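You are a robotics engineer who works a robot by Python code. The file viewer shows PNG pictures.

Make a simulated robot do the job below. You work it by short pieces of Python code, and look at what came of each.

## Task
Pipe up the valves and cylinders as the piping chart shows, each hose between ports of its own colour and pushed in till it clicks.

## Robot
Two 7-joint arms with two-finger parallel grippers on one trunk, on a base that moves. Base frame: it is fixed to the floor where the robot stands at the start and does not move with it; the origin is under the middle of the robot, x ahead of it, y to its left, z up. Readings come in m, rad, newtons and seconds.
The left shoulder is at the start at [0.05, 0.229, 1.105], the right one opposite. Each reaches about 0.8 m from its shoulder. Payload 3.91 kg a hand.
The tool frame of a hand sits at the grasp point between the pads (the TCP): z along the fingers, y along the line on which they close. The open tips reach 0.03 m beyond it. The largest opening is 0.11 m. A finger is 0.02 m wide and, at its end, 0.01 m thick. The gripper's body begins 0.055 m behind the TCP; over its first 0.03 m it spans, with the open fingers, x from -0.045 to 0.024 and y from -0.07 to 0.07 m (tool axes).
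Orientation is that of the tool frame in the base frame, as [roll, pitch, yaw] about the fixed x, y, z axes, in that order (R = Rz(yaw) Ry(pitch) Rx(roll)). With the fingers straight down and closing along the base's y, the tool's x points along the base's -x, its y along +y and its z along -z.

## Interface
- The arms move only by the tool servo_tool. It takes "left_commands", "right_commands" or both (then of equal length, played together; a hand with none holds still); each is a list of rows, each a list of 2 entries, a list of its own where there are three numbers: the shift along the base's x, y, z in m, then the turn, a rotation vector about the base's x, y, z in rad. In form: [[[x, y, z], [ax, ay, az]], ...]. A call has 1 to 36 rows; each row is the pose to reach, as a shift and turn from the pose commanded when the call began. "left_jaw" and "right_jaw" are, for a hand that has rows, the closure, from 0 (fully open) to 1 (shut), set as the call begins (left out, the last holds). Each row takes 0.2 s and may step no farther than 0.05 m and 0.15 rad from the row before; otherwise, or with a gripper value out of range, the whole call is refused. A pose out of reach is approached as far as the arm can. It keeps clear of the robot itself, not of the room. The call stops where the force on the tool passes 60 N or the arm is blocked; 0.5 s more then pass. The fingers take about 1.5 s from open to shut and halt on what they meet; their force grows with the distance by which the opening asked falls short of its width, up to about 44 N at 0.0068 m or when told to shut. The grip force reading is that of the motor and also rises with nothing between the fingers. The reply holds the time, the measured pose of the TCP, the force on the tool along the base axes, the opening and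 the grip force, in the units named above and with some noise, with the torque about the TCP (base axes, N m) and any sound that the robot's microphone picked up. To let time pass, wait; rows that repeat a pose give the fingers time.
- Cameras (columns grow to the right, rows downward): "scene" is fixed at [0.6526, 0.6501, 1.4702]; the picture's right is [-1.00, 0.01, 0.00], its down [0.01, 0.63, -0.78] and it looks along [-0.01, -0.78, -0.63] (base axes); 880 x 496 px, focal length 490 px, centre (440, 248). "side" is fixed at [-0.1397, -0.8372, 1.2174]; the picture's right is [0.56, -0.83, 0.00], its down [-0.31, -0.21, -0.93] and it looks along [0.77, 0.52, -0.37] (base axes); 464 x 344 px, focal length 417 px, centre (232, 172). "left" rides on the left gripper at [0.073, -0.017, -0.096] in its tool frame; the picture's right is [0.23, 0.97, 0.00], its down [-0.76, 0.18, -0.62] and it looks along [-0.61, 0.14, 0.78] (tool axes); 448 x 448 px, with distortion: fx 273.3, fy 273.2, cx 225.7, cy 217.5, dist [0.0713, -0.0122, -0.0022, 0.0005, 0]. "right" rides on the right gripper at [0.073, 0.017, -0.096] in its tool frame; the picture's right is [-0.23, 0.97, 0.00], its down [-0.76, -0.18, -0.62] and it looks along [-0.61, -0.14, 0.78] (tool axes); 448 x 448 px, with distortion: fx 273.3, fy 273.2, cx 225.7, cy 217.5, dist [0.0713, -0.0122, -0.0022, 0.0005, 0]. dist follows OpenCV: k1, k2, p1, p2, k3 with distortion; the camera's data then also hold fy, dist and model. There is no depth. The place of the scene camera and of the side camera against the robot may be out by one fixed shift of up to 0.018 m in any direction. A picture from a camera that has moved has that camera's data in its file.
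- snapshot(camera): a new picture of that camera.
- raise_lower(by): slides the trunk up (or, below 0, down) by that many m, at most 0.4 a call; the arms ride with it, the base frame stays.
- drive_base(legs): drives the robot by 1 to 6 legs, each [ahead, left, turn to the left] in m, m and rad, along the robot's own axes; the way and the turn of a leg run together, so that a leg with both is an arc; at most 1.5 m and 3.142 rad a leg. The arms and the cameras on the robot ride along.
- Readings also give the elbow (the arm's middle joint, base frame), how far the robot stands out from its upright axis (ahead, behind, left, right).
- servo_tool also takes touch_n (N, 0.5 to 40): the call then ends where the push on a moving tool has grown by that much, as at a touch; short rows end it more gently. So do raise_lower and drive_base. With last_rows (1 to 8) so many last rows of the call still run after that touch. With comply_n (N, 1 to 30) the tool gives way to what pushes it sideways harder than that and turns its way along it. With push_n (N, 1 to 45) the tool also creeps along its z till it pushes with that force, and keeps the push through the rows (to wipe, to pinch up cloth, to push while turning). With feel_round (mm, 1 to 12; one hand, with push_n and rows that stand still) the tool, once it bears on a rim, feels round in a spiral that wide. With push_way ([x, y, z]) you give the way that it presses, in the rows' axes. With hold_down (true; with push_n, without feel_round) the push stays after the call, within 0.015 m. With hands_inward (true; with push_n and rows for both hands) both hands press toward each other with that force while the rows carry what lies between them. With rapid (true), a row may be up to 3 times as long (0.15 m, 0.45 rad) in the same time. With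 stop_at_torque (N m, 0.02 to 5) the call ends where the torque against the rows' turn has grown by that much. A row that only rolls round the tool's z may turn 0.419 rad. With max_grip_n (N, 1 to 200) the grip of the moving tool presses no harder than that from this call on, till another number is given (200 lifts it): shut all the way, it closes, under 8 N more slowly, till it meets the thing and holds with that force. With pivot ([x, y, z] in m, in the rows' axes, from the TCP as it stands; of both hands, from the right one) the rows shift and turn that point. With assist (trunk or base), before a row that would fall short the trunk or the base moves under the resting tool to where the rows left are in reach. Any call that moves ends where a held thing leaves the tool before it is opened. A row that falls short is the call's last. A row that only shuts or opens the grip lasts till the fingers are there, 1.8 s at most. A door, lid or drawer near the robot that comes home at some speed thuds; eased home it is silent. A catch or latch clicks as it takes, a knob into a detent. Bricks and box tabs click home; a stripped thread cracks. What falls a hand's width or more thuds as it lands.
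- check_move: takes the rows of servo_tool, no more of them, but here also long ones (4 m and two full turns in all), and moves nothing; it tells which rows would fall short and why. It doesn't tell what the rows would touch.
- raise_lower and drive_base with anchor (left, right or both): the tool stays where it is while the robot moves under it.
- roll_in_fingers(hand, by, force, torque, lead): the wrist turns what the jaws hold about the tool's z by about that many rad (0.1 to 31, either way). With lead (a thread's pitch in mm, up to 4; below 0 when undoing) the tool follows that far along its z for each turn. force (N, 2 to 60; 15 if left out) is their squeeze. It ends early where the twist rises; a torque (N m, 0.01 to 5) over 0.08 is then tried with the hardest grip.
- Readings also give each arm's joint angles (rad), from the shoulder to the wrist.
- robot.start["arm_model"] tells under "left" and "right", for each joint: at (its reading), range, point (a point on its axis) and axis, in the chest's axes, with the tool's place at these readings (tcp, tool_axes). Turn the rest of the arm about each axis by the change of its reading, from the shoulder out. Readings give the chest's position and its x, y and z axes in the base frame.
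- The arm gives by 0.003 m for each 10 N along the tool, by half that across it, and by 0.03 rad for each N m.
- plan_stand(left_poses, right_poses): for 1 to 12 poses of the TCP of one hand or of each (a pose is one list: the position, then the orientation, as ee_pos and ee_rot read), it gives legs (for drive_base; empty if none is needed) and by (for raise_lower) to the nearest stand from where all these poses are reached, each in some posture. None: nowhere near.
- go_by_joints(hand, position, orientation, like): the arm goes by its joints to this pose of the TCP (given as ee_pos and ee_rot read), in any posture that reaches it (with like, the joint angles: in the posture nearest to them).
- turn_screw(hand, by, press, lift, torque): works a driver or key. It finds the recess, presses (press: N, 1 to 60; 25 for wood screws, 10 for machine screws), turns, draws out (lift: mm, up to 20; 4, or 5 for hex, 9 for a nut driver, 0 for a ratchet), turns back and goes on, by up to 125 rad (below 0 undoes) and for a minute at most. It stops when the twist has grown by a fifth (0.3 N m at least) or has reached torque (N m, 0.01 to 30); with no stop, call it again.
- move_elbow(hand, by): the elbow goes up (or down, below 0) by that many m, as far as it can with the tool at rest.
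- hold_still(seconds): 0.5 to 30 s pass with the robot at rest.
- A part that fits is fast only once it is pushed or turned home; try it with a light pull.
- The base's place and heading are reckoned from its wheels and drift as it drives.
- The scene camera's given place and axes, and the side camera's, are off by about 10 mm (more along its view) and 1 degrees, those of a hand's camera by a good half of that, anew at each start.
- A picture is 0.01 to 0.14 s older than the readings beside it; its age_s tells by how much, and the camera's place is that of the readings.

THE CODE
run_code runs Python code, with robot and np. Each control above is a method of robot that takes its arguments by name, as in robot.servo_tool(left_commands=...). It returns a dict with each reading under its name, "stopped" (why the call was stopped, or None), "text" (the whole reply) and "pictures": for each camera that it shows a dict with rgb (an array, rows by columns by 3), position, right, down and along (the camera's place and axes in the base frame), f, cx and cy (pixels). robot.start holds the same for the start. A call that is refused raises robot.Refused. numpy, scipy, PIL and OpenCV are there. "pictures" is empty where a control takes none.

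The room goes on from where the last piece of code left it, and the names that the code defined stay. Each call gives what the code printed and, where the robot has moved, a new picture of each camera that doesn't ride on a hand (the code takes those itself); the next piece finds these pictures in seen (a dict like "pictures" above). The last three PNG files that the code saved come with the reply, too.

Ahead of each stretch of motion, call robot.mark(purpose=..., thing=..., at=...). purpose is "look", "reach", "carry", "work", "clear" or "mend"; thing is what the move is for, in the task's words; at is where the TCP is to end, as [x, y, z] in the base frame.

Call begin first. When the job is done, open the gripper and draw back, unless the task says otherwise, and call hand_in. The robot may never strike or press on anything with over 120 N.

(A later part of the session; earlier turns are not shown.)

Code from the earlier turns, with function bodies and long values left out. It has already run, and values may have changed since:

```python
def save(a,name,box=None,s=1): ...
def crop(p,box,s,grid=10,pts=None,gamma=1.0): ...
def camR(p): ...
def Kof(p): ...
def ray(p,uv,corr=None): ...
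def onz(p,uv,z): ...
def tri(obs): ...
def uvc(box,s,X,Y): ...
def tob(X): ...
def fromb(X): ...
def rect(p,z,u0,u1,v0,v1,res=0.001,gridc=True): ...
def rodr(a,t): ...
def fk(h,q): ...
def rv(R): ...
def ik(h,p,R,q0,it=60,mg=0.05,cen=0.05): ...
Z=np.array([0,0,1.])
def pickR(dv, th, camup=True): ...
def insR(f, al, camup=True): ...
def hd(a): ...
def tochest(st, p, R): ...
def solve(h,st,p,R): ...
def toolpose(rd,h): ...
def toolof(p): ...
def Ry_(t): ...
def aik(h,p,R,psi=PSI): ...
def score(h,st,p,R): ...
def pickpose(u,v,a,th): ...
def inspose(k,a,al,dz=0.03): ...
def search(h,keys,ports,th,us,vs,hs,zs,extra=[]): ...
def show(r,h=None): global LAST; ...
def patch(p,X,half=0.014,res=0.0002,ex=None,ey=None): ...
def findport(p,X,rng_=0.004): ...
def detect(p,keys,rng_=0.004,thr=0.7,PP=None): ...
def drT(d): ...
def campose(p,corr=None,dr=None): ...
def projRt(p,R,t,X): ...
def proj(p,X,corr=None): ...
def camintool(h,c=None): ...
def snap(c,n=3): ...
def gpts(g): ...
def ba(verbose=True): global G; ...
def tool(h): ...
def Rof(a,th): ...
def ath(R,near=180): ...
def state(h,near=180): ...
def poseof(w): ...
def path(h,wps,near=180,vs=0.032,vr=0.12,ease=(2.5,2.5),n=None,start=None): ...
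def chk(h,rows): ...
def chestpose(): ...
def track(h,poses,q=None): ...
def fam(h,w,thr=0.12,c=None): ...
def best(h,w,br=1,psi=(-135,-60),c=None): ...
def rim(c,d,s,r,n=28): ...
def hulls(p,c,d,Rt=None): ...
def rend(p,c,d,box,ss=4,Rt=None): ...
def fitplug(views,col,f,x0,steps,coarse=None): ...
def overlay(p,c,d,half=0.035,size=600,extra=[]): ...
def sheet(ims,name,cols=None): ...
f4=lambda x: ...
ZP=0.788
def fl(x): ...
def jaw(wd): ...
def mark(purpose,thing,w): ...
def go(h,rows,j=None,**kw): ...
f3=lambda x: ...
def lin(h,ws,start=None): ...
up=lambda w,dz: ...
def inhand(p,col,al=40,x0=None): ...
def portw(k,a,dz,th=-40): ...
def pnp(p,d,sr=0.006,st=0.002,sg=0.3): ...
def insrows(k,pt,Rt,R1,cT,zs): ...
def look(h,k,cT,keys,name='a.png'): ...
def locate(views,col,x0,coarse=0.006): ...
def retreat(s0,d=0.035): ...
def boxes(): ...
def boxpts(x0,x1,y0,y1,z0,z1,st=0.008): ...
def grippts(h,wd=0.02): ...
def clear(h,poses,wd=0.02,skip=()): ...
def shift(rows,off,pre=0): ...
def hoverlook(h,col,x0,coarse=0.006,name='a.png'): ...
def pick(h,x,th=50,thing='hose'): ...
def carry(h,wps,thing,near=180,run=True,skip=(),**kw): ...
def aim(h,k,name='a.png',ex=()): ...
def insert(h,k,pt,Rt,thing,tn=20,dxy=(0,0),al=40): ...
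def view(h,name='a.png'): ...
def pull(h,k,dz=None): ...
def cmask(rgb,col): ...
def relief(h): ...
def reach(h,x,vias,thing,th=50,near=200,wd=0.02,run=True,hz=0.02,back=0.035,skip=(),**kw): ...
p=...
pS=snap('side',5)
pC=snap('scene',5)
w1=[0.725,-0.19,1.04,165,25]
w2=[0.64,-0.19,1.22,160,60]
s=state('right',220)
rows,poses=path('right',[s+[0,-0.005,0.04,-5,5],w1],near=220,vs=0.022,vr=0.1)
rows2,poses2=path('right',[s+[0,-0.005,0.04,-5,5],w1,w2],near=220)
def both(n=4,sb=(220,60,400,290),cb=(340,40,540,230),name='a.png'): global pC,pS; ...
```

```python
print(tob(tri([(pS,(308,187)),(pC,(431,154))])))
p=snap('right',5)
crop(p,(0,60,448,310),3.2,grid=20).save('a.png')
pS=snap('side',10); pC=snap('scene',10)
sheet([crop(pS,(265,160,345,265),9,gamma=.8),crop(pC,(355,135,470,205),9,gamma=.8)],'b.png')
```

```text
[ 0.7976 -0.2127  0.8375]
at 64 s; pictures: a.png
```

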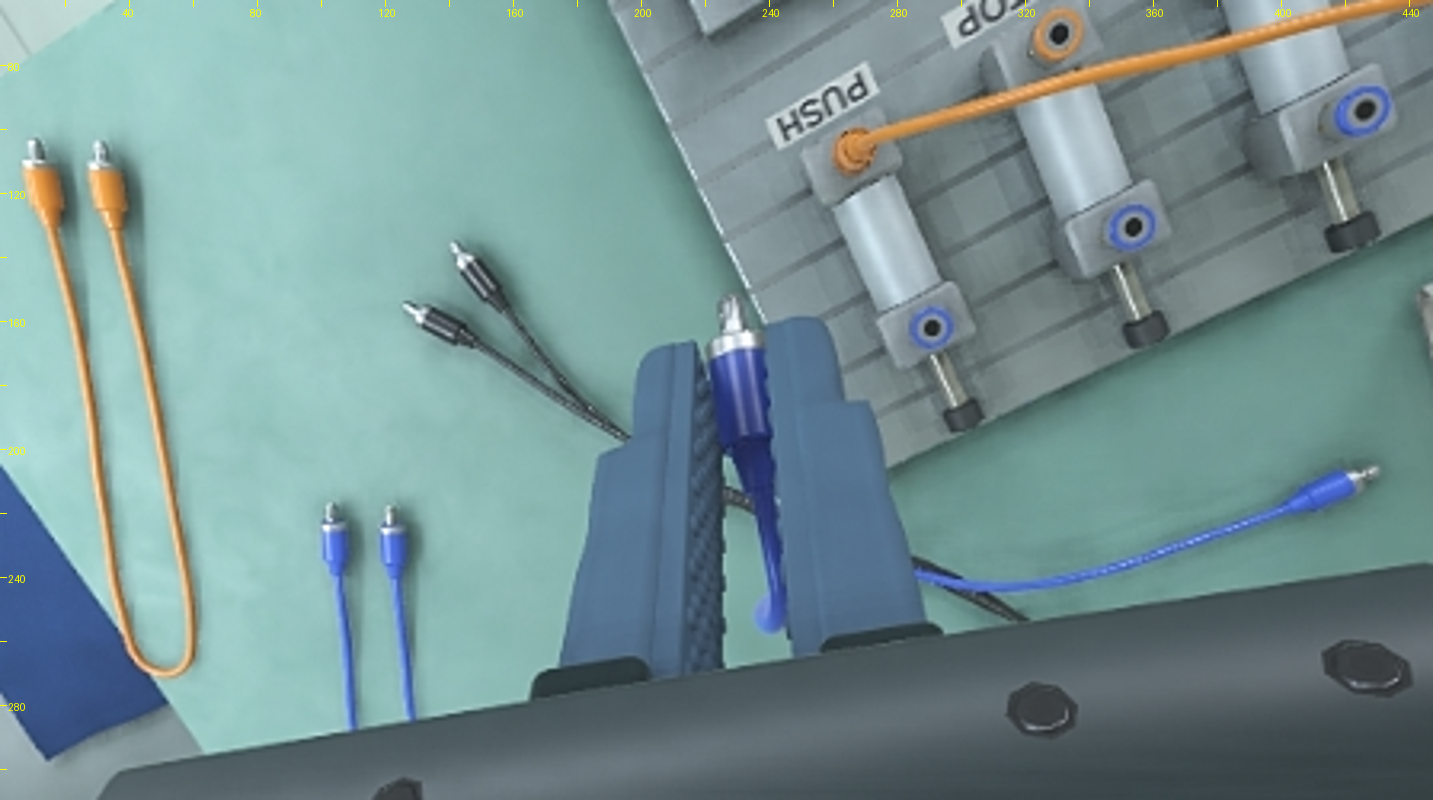

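View /workdir/runs/start0/b.png

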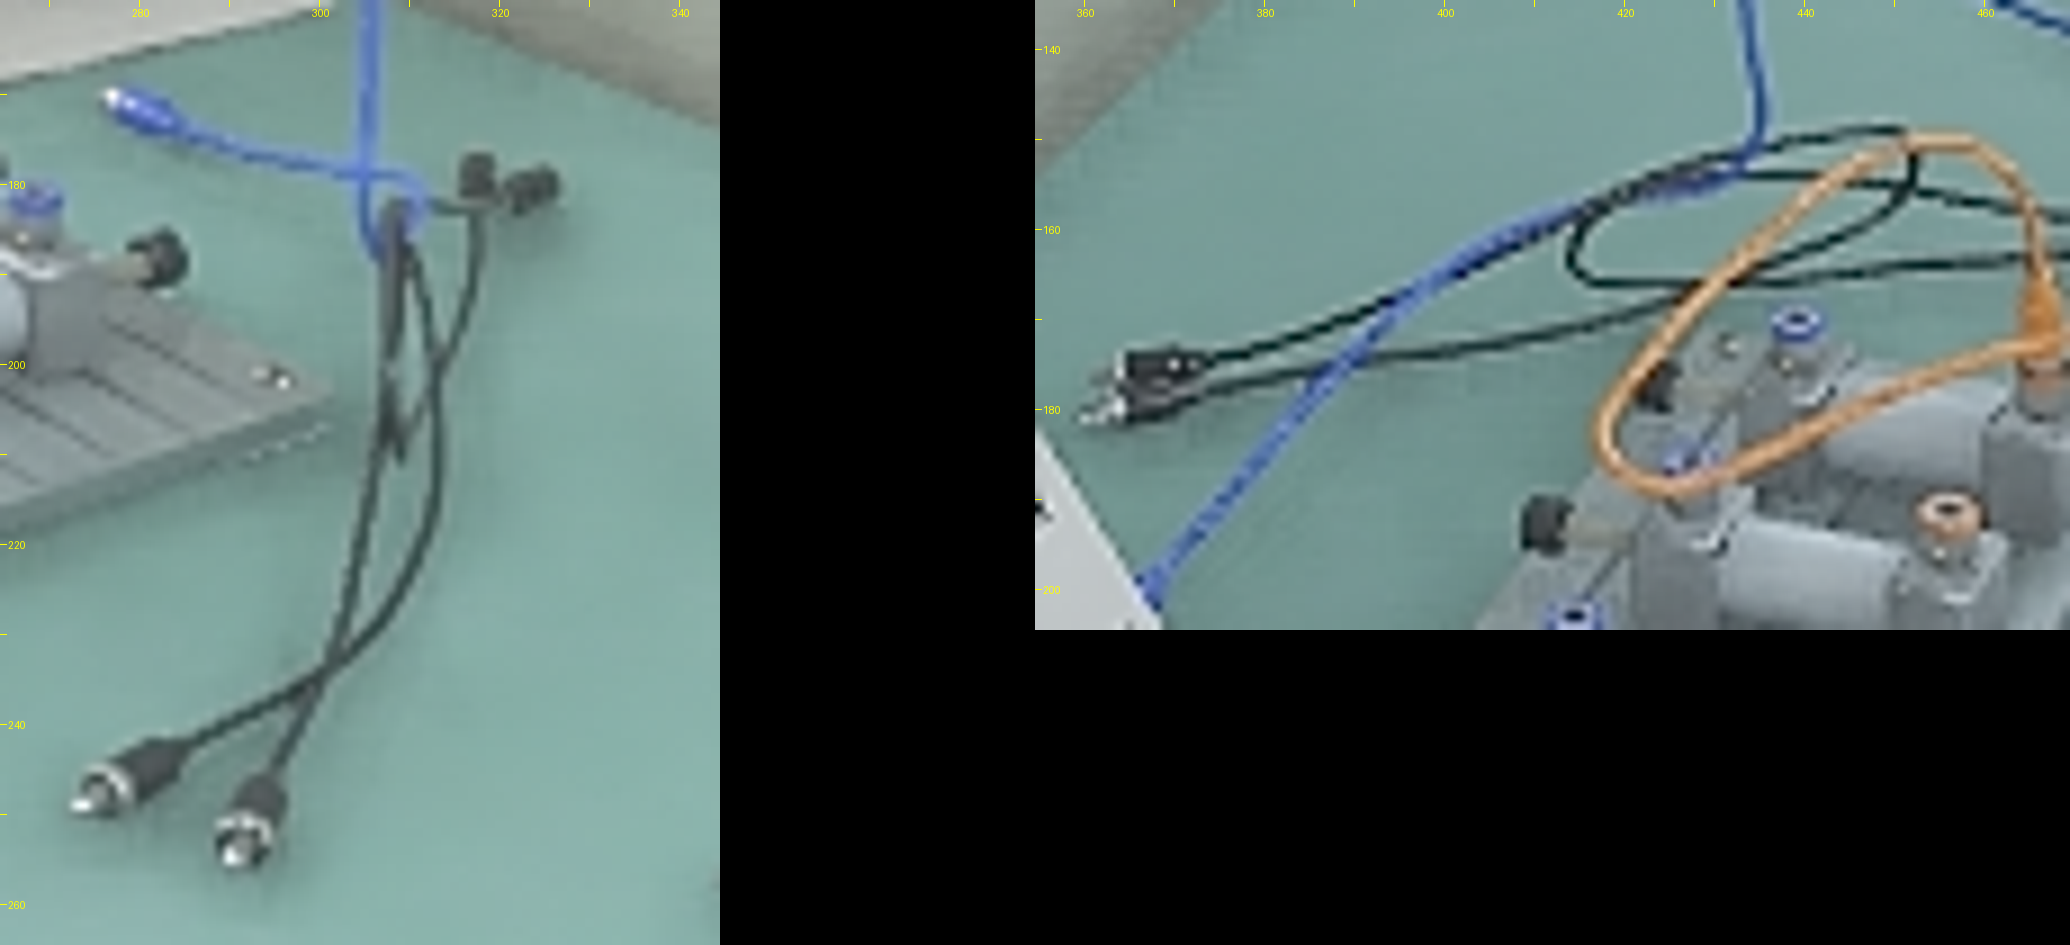

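```python
w2=[0.735,-0.26,1.15,160,45]
print(best('right',w2))
rows,poses=path('right',[w2],near=165,vs=0.02,vr=0.1); t=chk('right',rows); print(len(rows),t)
if t.startswith('every'):
    mark('work','blue hose, drawn out from under the black hoses',w2)
    r=go('right',rows); both(sb=(240,60,400,290),cb=(340,40,540,230))
```

```text
(np.float64(0.08542238318723694), array([ 2.3893,  0.9743, -2.4224,  1.2354, -0.3994,  1.9217, -1.9051]))
10 every row is in reach
t 66.4 stop: None | b [ 0.7485 -0.2652  1.1716] F [0.5, -1.0, -0.2] w 0.0102 44.0 q [2.096, 1.072, -1.899, 1.222, -0.588, 2.019, -1.717]
    right joints allow a turn about the tool's z of : [4.887, -1.222]
at 67 s; pictures: scene, side, a.png
```

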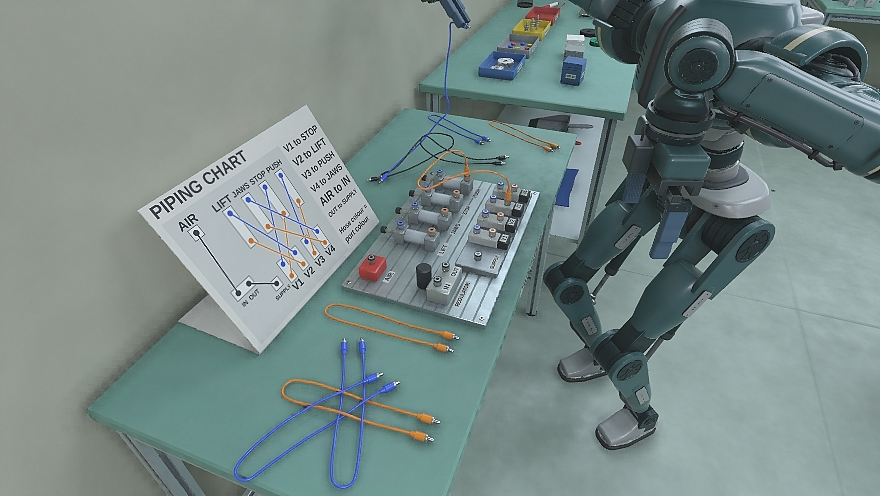

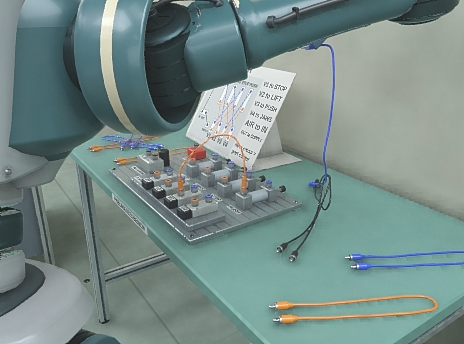

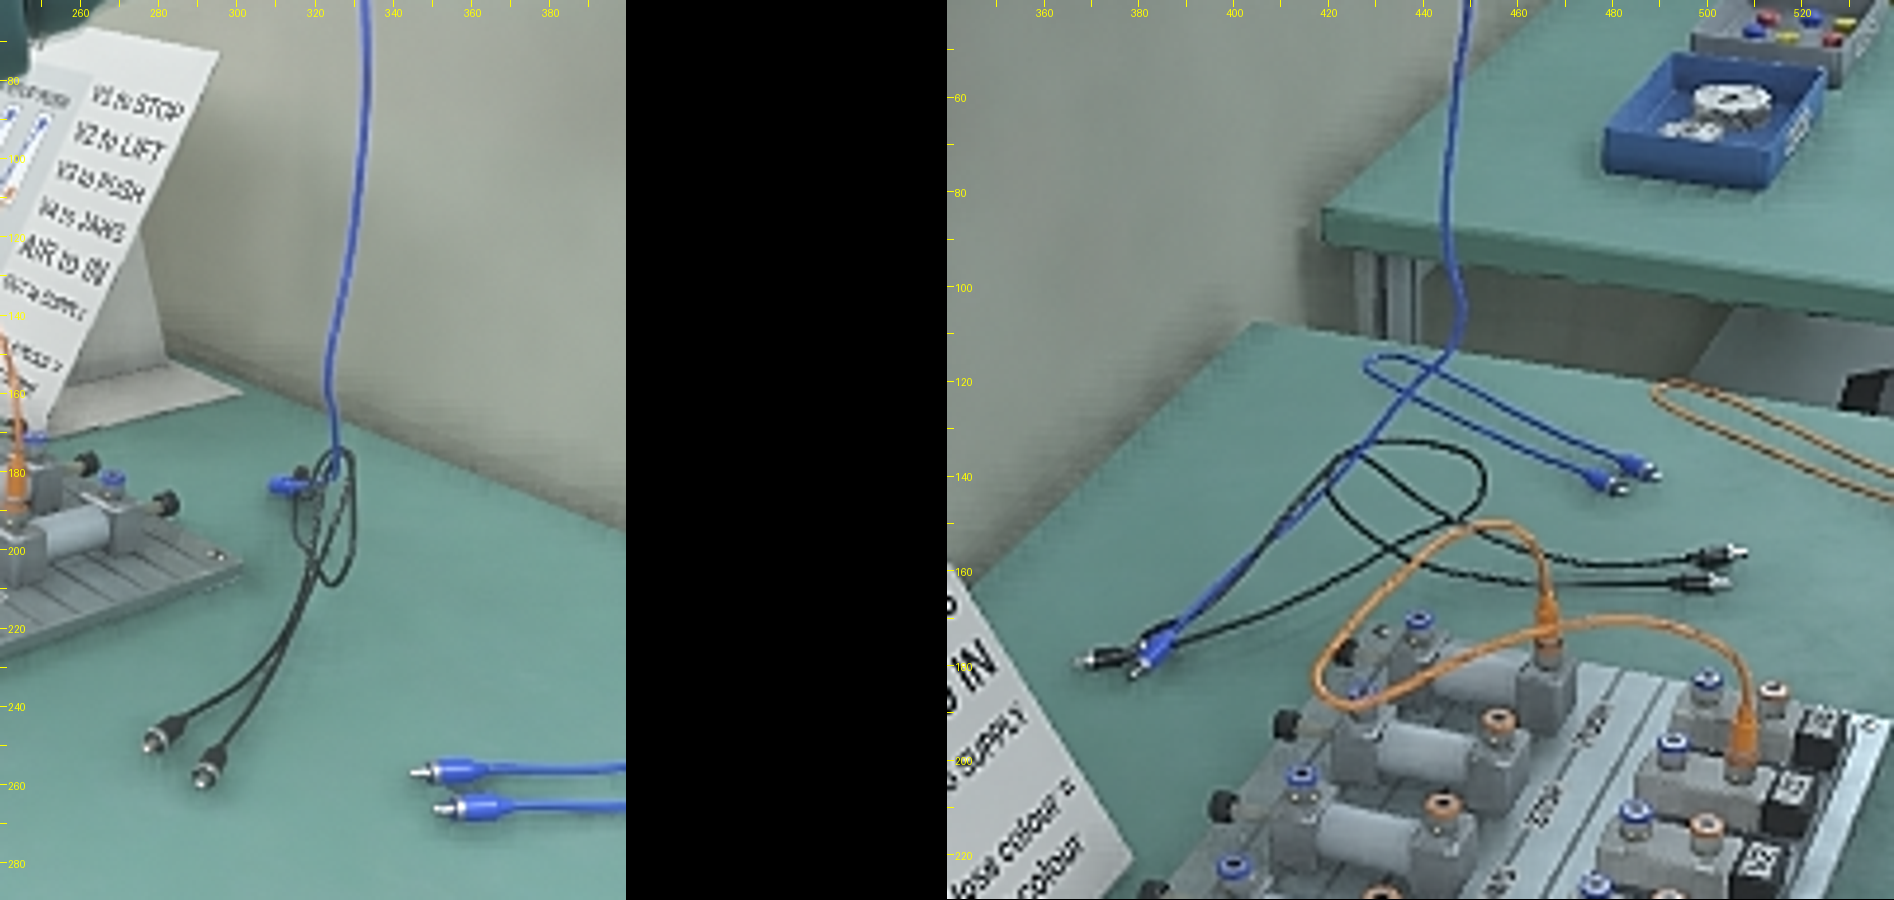

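```python
for a in (120,140,160,180):
    print(a,[(th,round(float(best('right',[0.67,-0.31,1.23,a,th])[0]),2)) for th in (10,25,40,55)])
```

```text
120 [(10, 0.07), (25, 0.11), (40, 0.18), (55, 0.29)]
140 [(10, 0.04), (25, 0.07), (40, 0.09), (55, 0.13)]
160 [(10, 0.03), (25, 0.04), (40, -0.0), (55, -0.05)]
180 [(10, 0.02), (25, -0.02), (40, -0.12), (55, -0.23)]
at 67 s; pictures: none, as the robot has not moved
```

```python
w3=[0.68,-0.30,1.215,128,55]
rows,poses=path('right',[w3],near=160,vs=0.016,vr=0.08); t=chk('right',rows); print(len(rows),t)
if t.startswith('every'):
    mark('work','blue hose, drawn out from under the black hoses',w3)
    r=go('right',rows); both(sb=(240,60,400,290),cb=(340,40,540,230))
```

```text
10 every row is in reach
t 69.8 stop: None | b [ 0.6918 -0.314   1.2324] F [-0.8, 0.4, -0.6] w 0.0102 44.0 q [2.34, 1.494, -1.812, 1.625, -0.506, 1.752, -1.054]
    right joints allow a turn about the tool's z of : [4.014, -1.92]
at 70 s; pictures: scene, side, a.png
```

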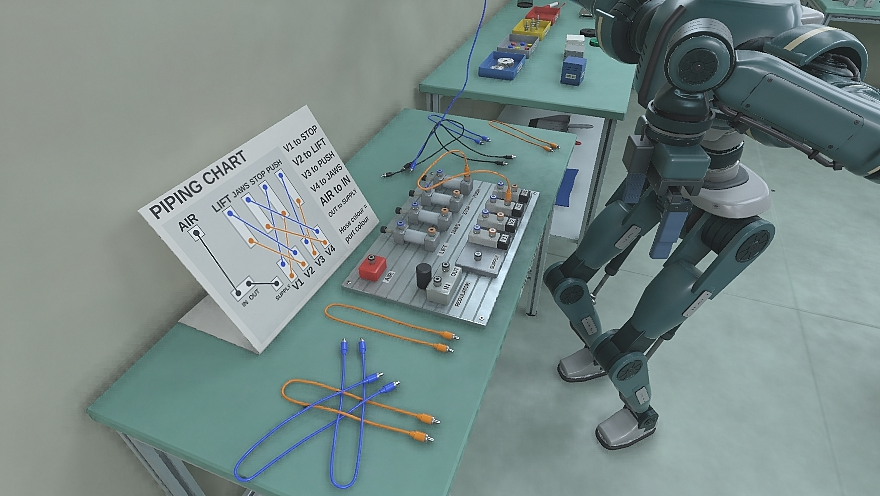

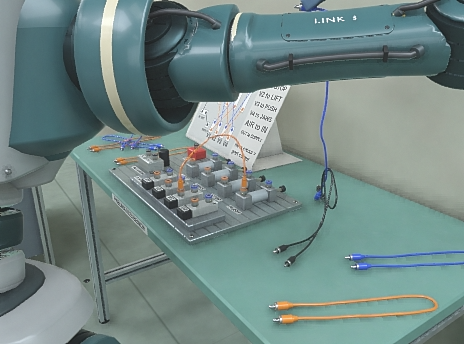

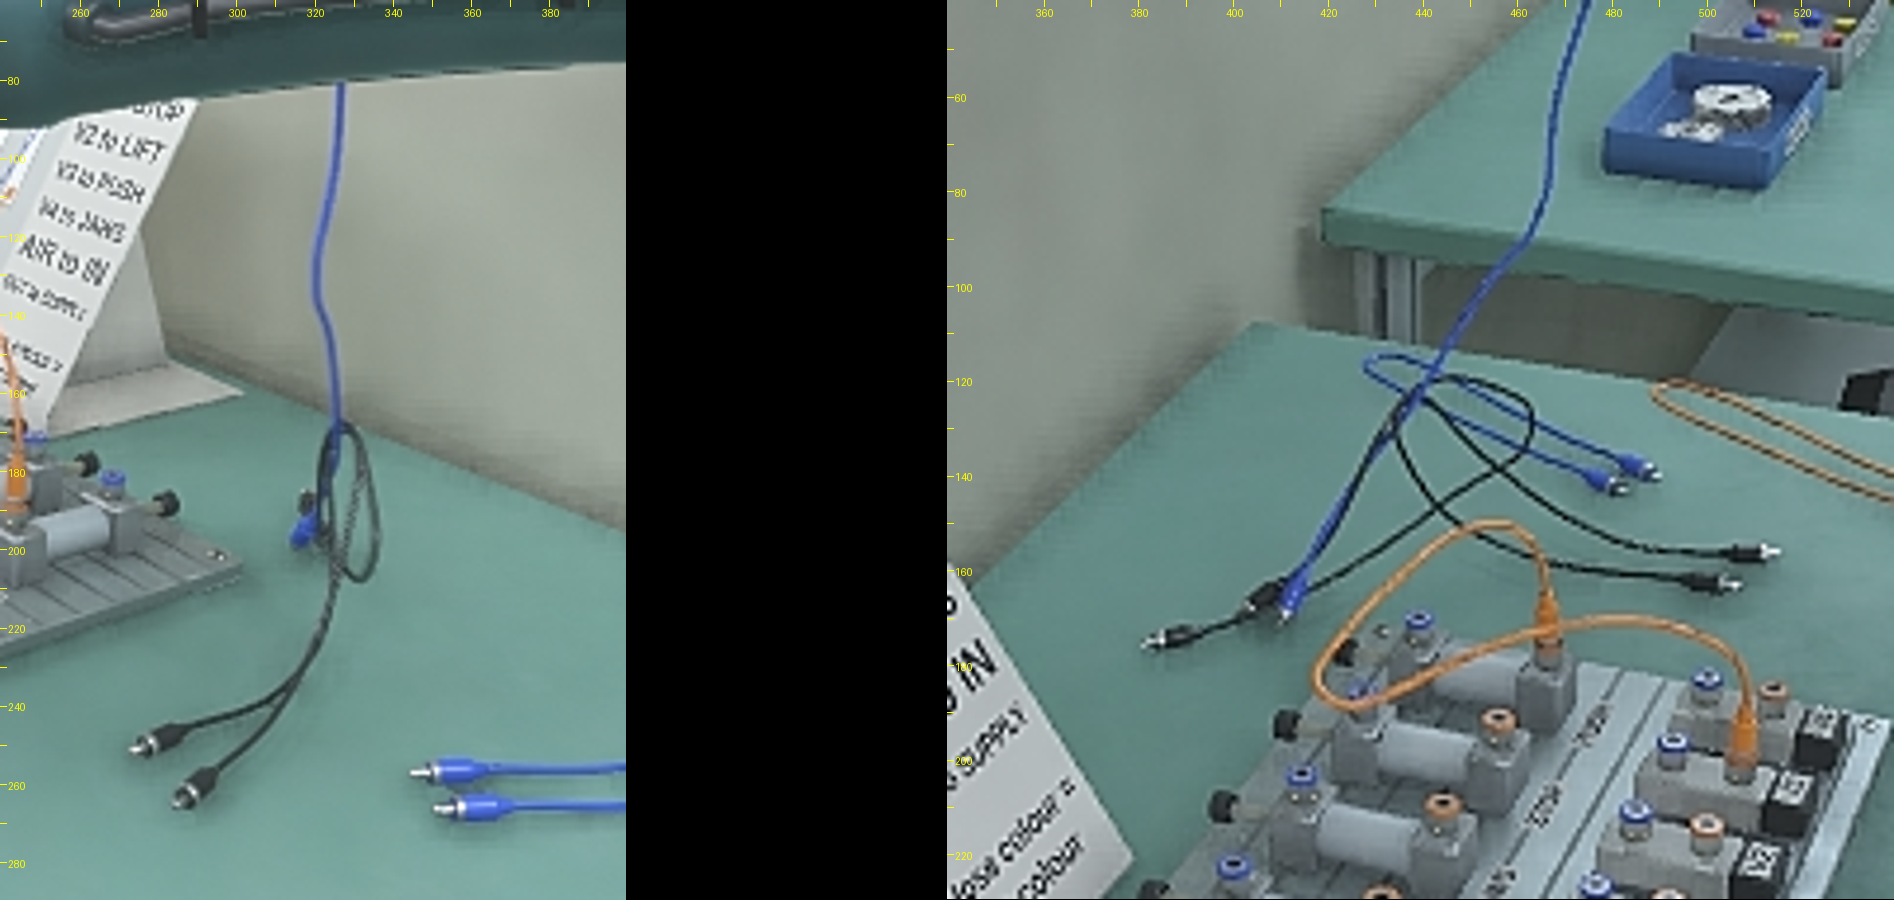

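```python
print('contact',tob(tri([(pS,(325,169)),(pC,(440,122))])),'B',tob(tri([(pS,(317,195)),(pC,(412,165))])),'K2x',tob(tri([(pS,(320,193)),(pC,(406,165))])),'K2y',tob(onz(pC,(388,174),ZP)))
p=snap('right',5)
crop(p,(0,60,448,310),3.2,grid=20).save('a.png')
pS=snap('side',12); pC=snap('scene',12)
sheet([crop(pS,(295,150,355,240),10,gamma=.7),crop(pC,(390,100,490,190),10,gamma=.7)],'c.png')
```

```text
contact [ 0.791  -0.2667  0.9021] B [ 0.8462 -0.1976  0.8012] K2x [ 0.8615 -0.1925  0.8007] K2y [ 0.8978 -0.1538  0.788 ]
at 70 s; pictures: a.png, c.png
```

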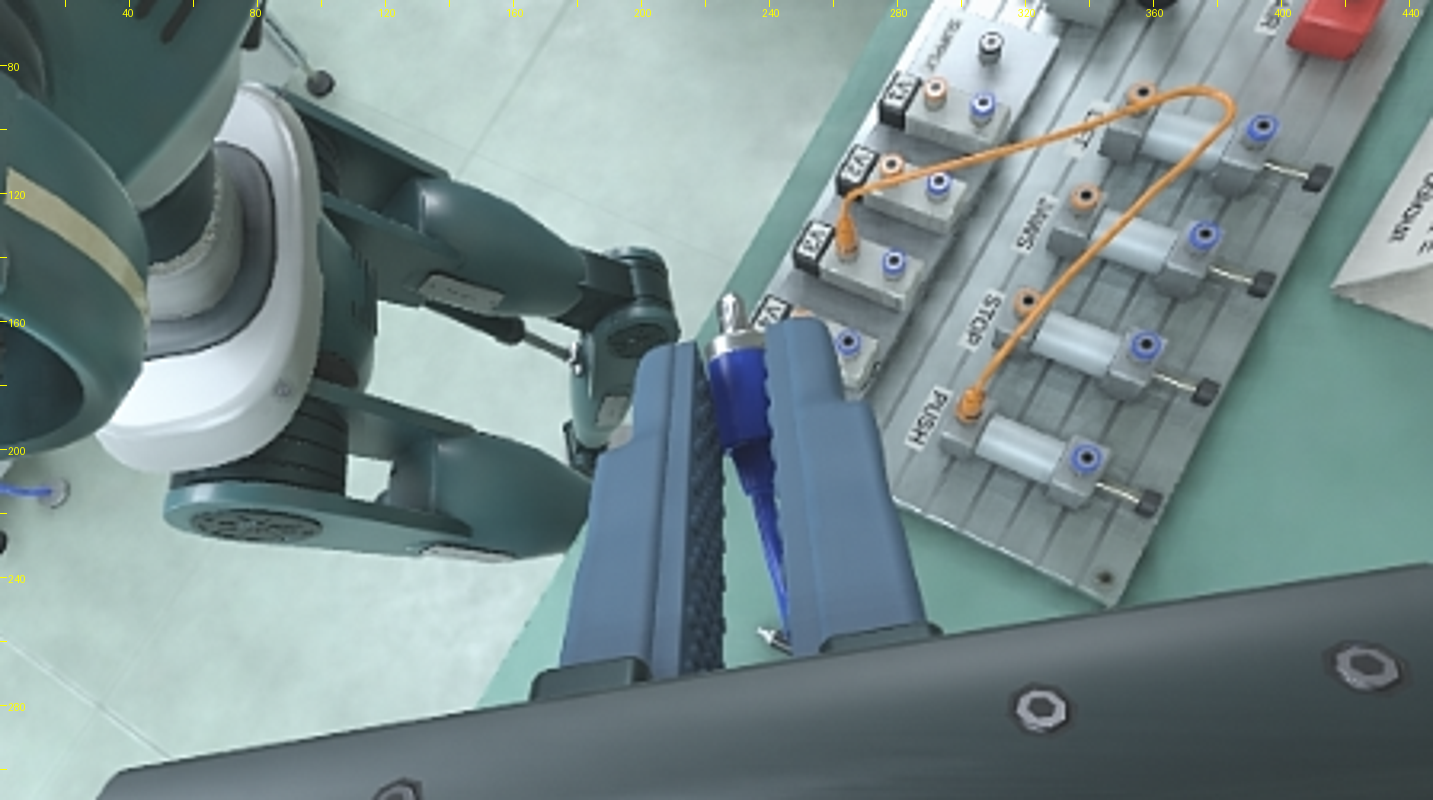

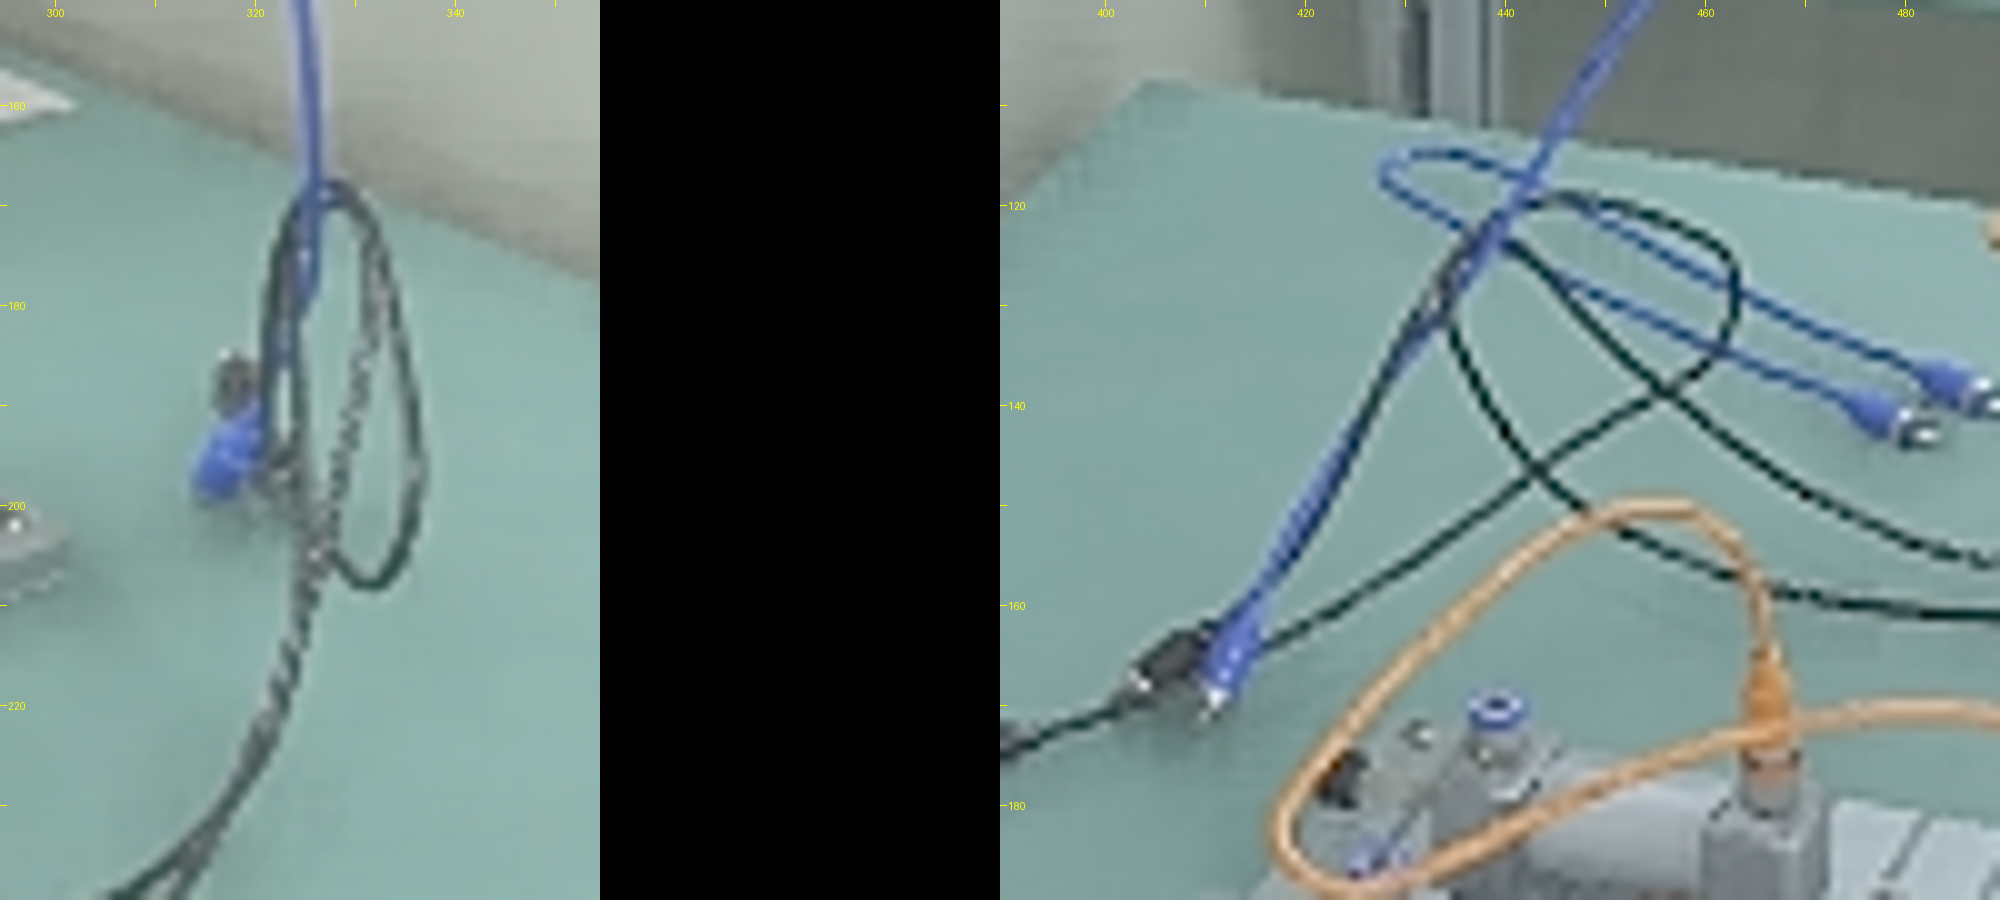

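```python
for a in (50,70,90,110):
    print(a,[(th,round(float(best('right',[0.81,-0.235,1.31,a,th])[0]),2)) for th in (55,70,85,100)])
for wps in ([[0.775,-0.255,1.245,100,68],[0.81,-0.235,1.31,80,85]],):
    rows,poses=path('right',wps,near=128,vs=0.016,vr=0.09); print(len(rows),chk('right',rows))
```

```text
50 [(55, 0.63), (70, 0.57), (85, 0.42), (100, 0.33)]
70 [(55, 0.64), (70, 0.79), (85, 0.66), (100, 0.58)]
90 [(55, 0.55), (70, 0.75), (85, 0.98), (100, 0.89)]
110 [(55, 0.33), (70, 0.45), (85, 0.58), (100, 0.7)]
15 every row is in reach
at 70 s; pictures: scene, side
```

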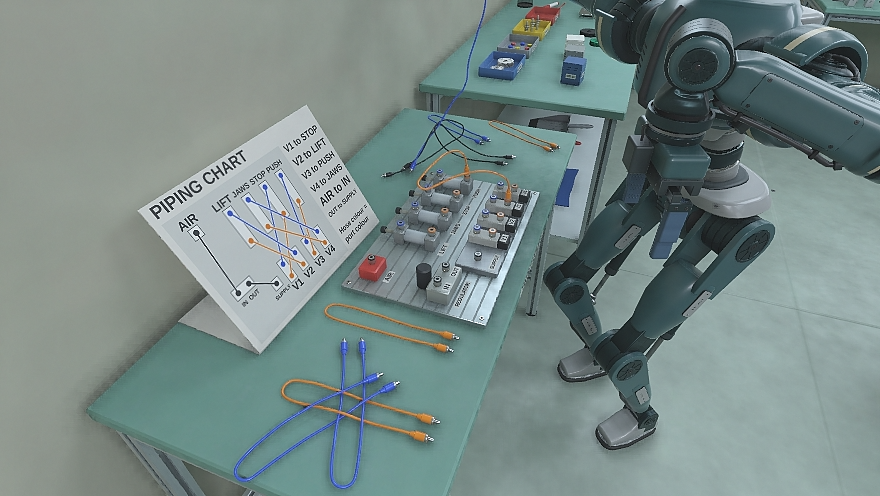

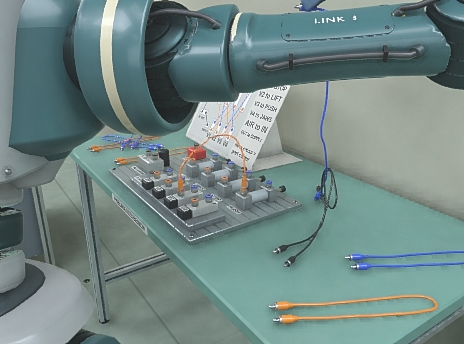

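```python
w4=[0.84,-0.225,1.285,85,80]
rows,poses=path('right',[[0.775,-0.255,1.245,103,68],w4],near=128,vs=0.018,vr=0.1); t=chk('right',rows); print(len(rows),t)
if t.startswith('every'):
    mark('work','blue hose, drawn out from under the black hoses',w4)
    r=go('right',rows); both(sb=(240,60,400,290),cb=(340,40,540,230))
```

```text
13 every row is in reach
t 73.2 stop: None | b [ 0.8418 -0.2497  1.2958] F [-1.0, 0.3, -0.2] w 0.0102 44.0 q [2.323, 1.431, -1.892, 1.48, -0.524, 0.965, -0.876]
    right joints allow a turn about the tool's z of : [4.014, -2.094]
at 73 s; pictures: scene, side, a.png
```

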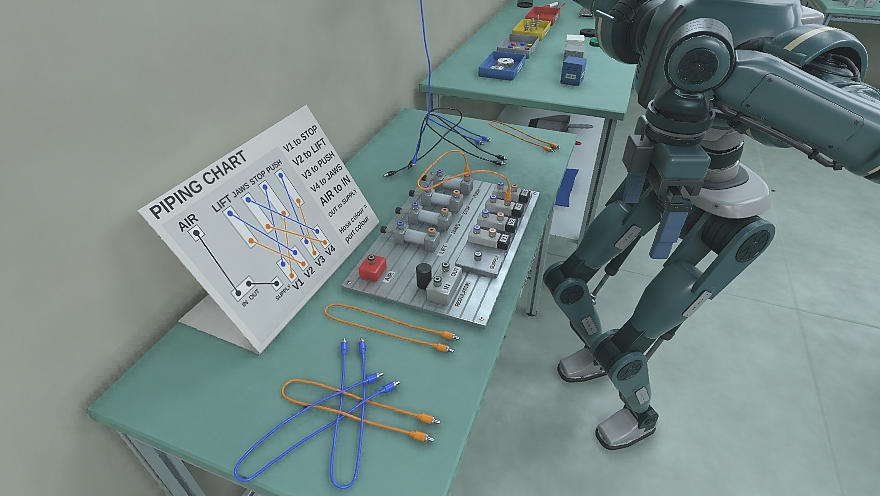

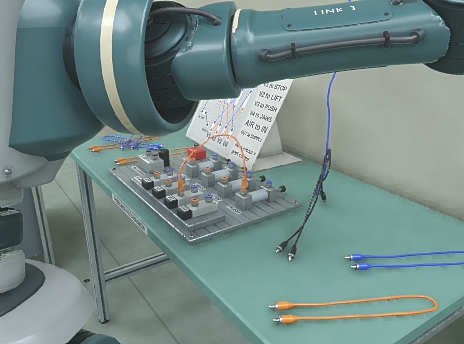

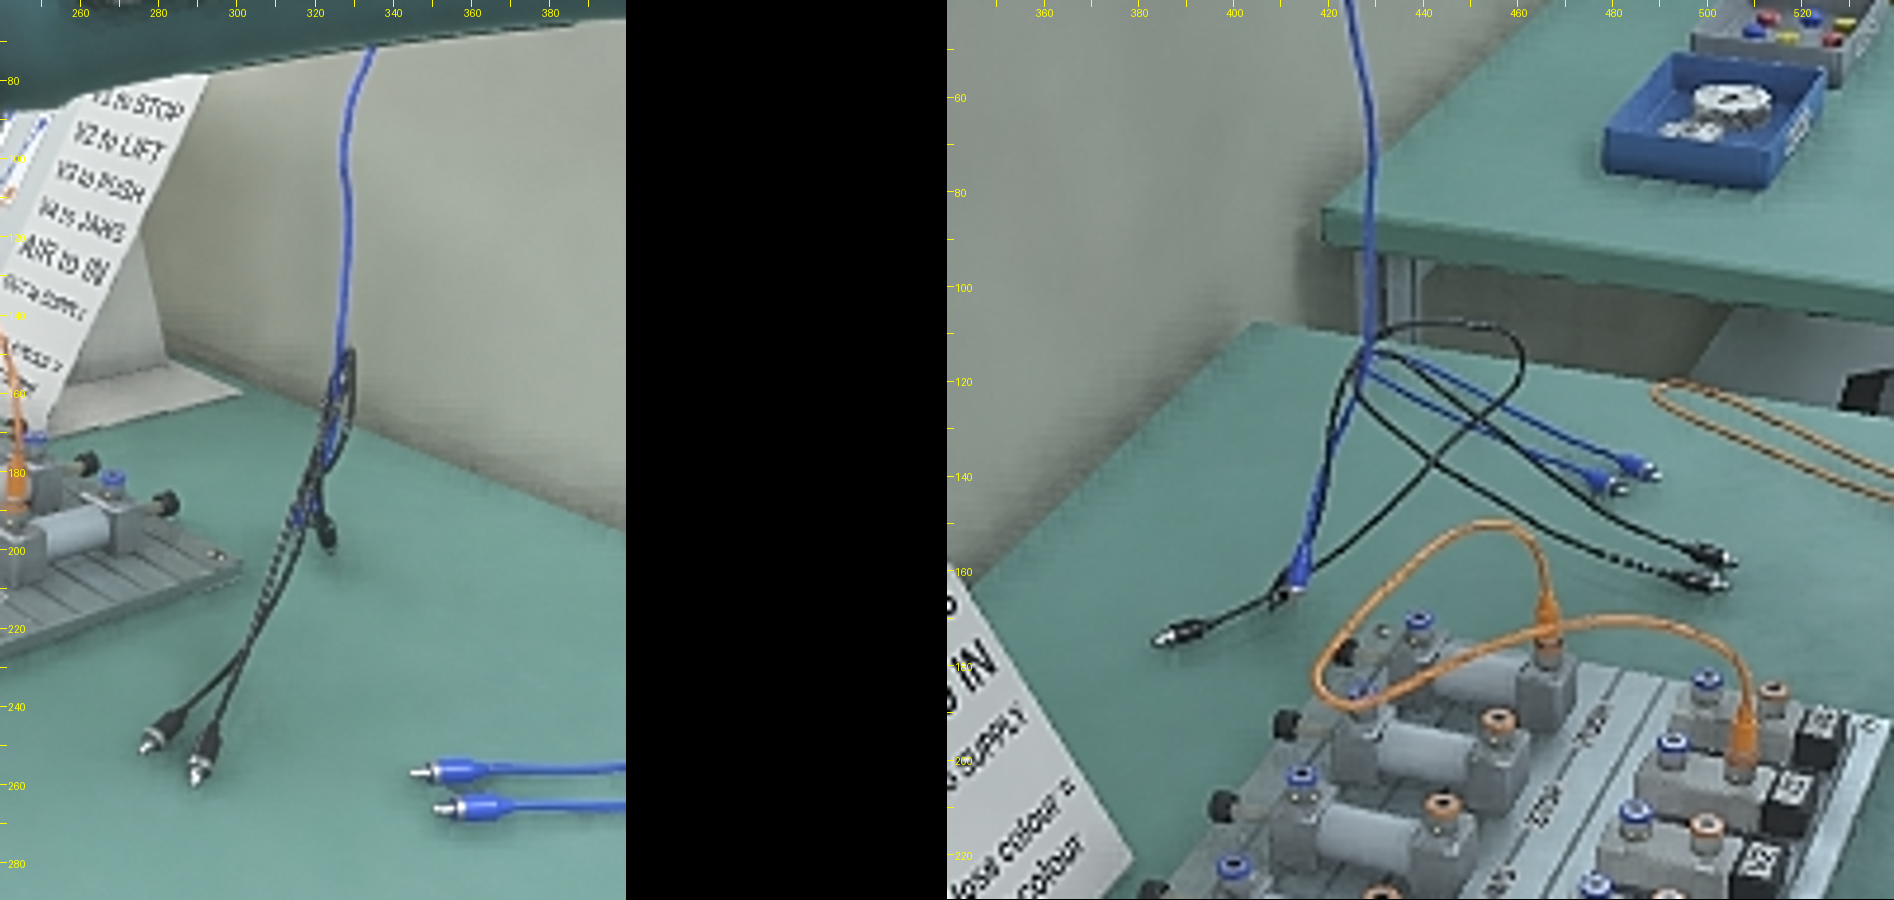

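```python
e=fromb([0.8,0.6,0])
rows=[[fl(e*a+Z*z),[0,0,0]] for a,z in [(-.015,.02),(.02,.035),(-.02,.02),(.02,.045),(-.02,.03),(.02,.055),(-.015,.04),(0,.06),(0,.06),(0,.06)]]
t=chk('right',rows); print(t)
if t.startswith('every'):
    mark('work','blue hose, drawn out from under the black hoses',up(w4,0.06))
    r=go('right',rows,rapid=True); both(sb=(240,60,400,290),cb=(340,40,540,230))
```

```text
every row is in reach
t 75.6 stop: None | b [ 0.8419 -0.2496  1.355 ] F [0.6, 0.2, -0.2] w 0.0102 44.1 q [2.4, 1.325, -1.852, 1.346, -0.55, 1.061, -0.775]
    left_mean force : [0.42, 0.2, -0.11]
    right_mean force : [0.01, -0.19, -0.43]
    right joints allow a turn about the tool's z of : [3.84, -2.269]
at 76 s; pictures: scene, side, a.png
```

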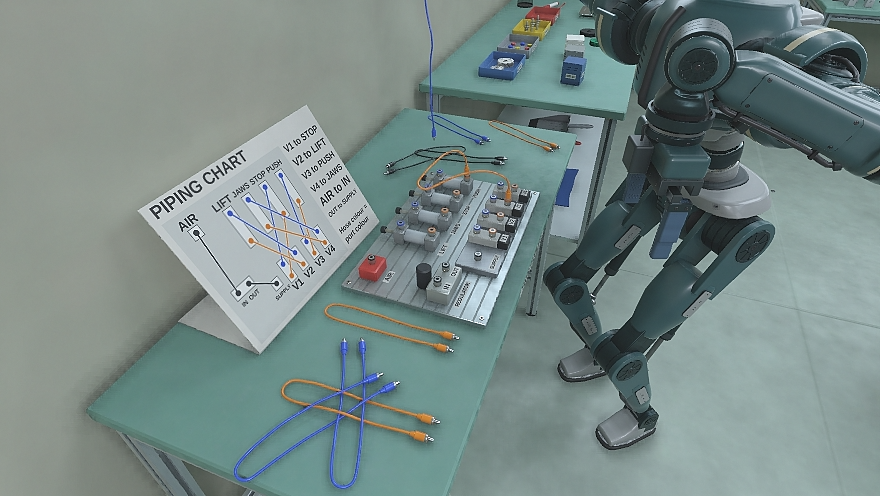

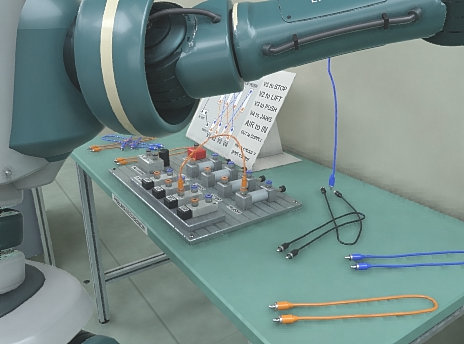

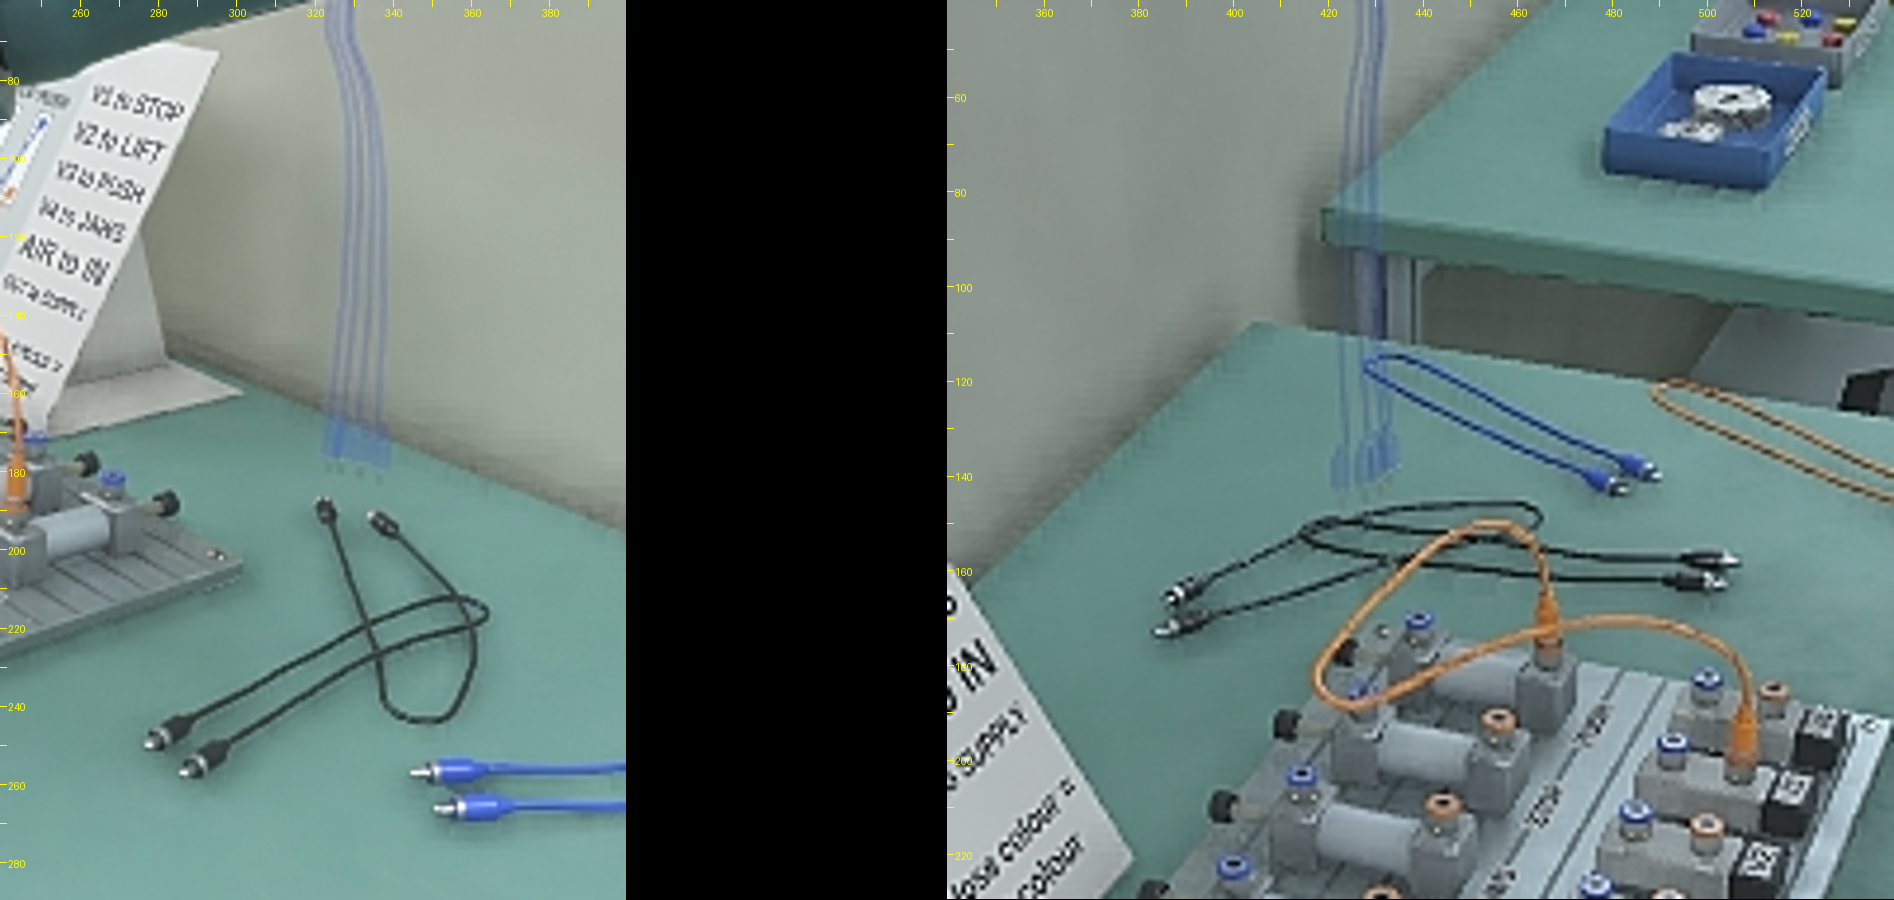

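```python
for i in range(3):
    a=robot.snapshot(camera='side'); pS=snap('side',1); pC=snap('scene',1)
    m=cmask(pS['rgb'][150:200,310:350],'b'); ys,xs=np.nonzero(m>0.6); print(ys.max()+150,xs[ys>ys.max()-6].mean()+310)
both(sb=(240,140,400,290),cb=(360,100,540,200))
rect(pS,0.786,0.48,1.02,-0.5,0.0,0.0006).save('b.png')
```

```text
178 329.0
181 325.5806451612903
182 330.0
at 81 s; pictures: b.png
```

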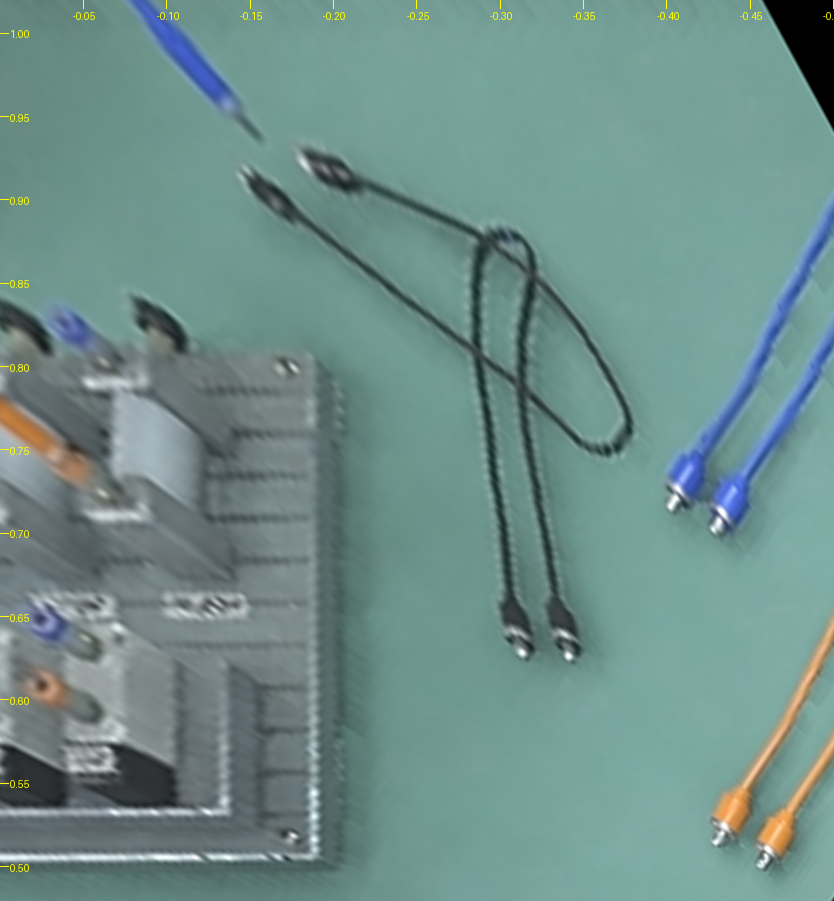

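```python
wps=[[0.72,-0.228,1.343,100,82],[0.61,-0.232,1.325,115,85],[0.60,-0.232,1.298,118,82],[0.69,-0.235,1.268,120,72],[0.78,-0.238,1.205,122,58],[0.815,-0.235,1.10,135,35]]
rows,poses=path('right',wps,near=85,vs=0.022,vr=0.1,ease=(6,3)); t=chk('right',rows); print(len(rows),t)
if t.startswith('every'):
    mark('carry','blue hose, first end, to PUSH',wps[-1])
    r=go('right',rows); both(sb=(200,60,400,290),cb=(360,60,560,230))
```

```text
31 every row is in reach
t 88.0 stop: None | b [ 0.8221 -0.2425  1.1233] F [1.2, -0.6, -0.3] w 0.0102 44.7 q [2.11, 1.028, -2.07, 1.114, -0.698, 1.707, -1.595]
    right joints allow a turn about the tool's z of : [4.712, -1.396]
at 89 s; pictures: scene, side
```

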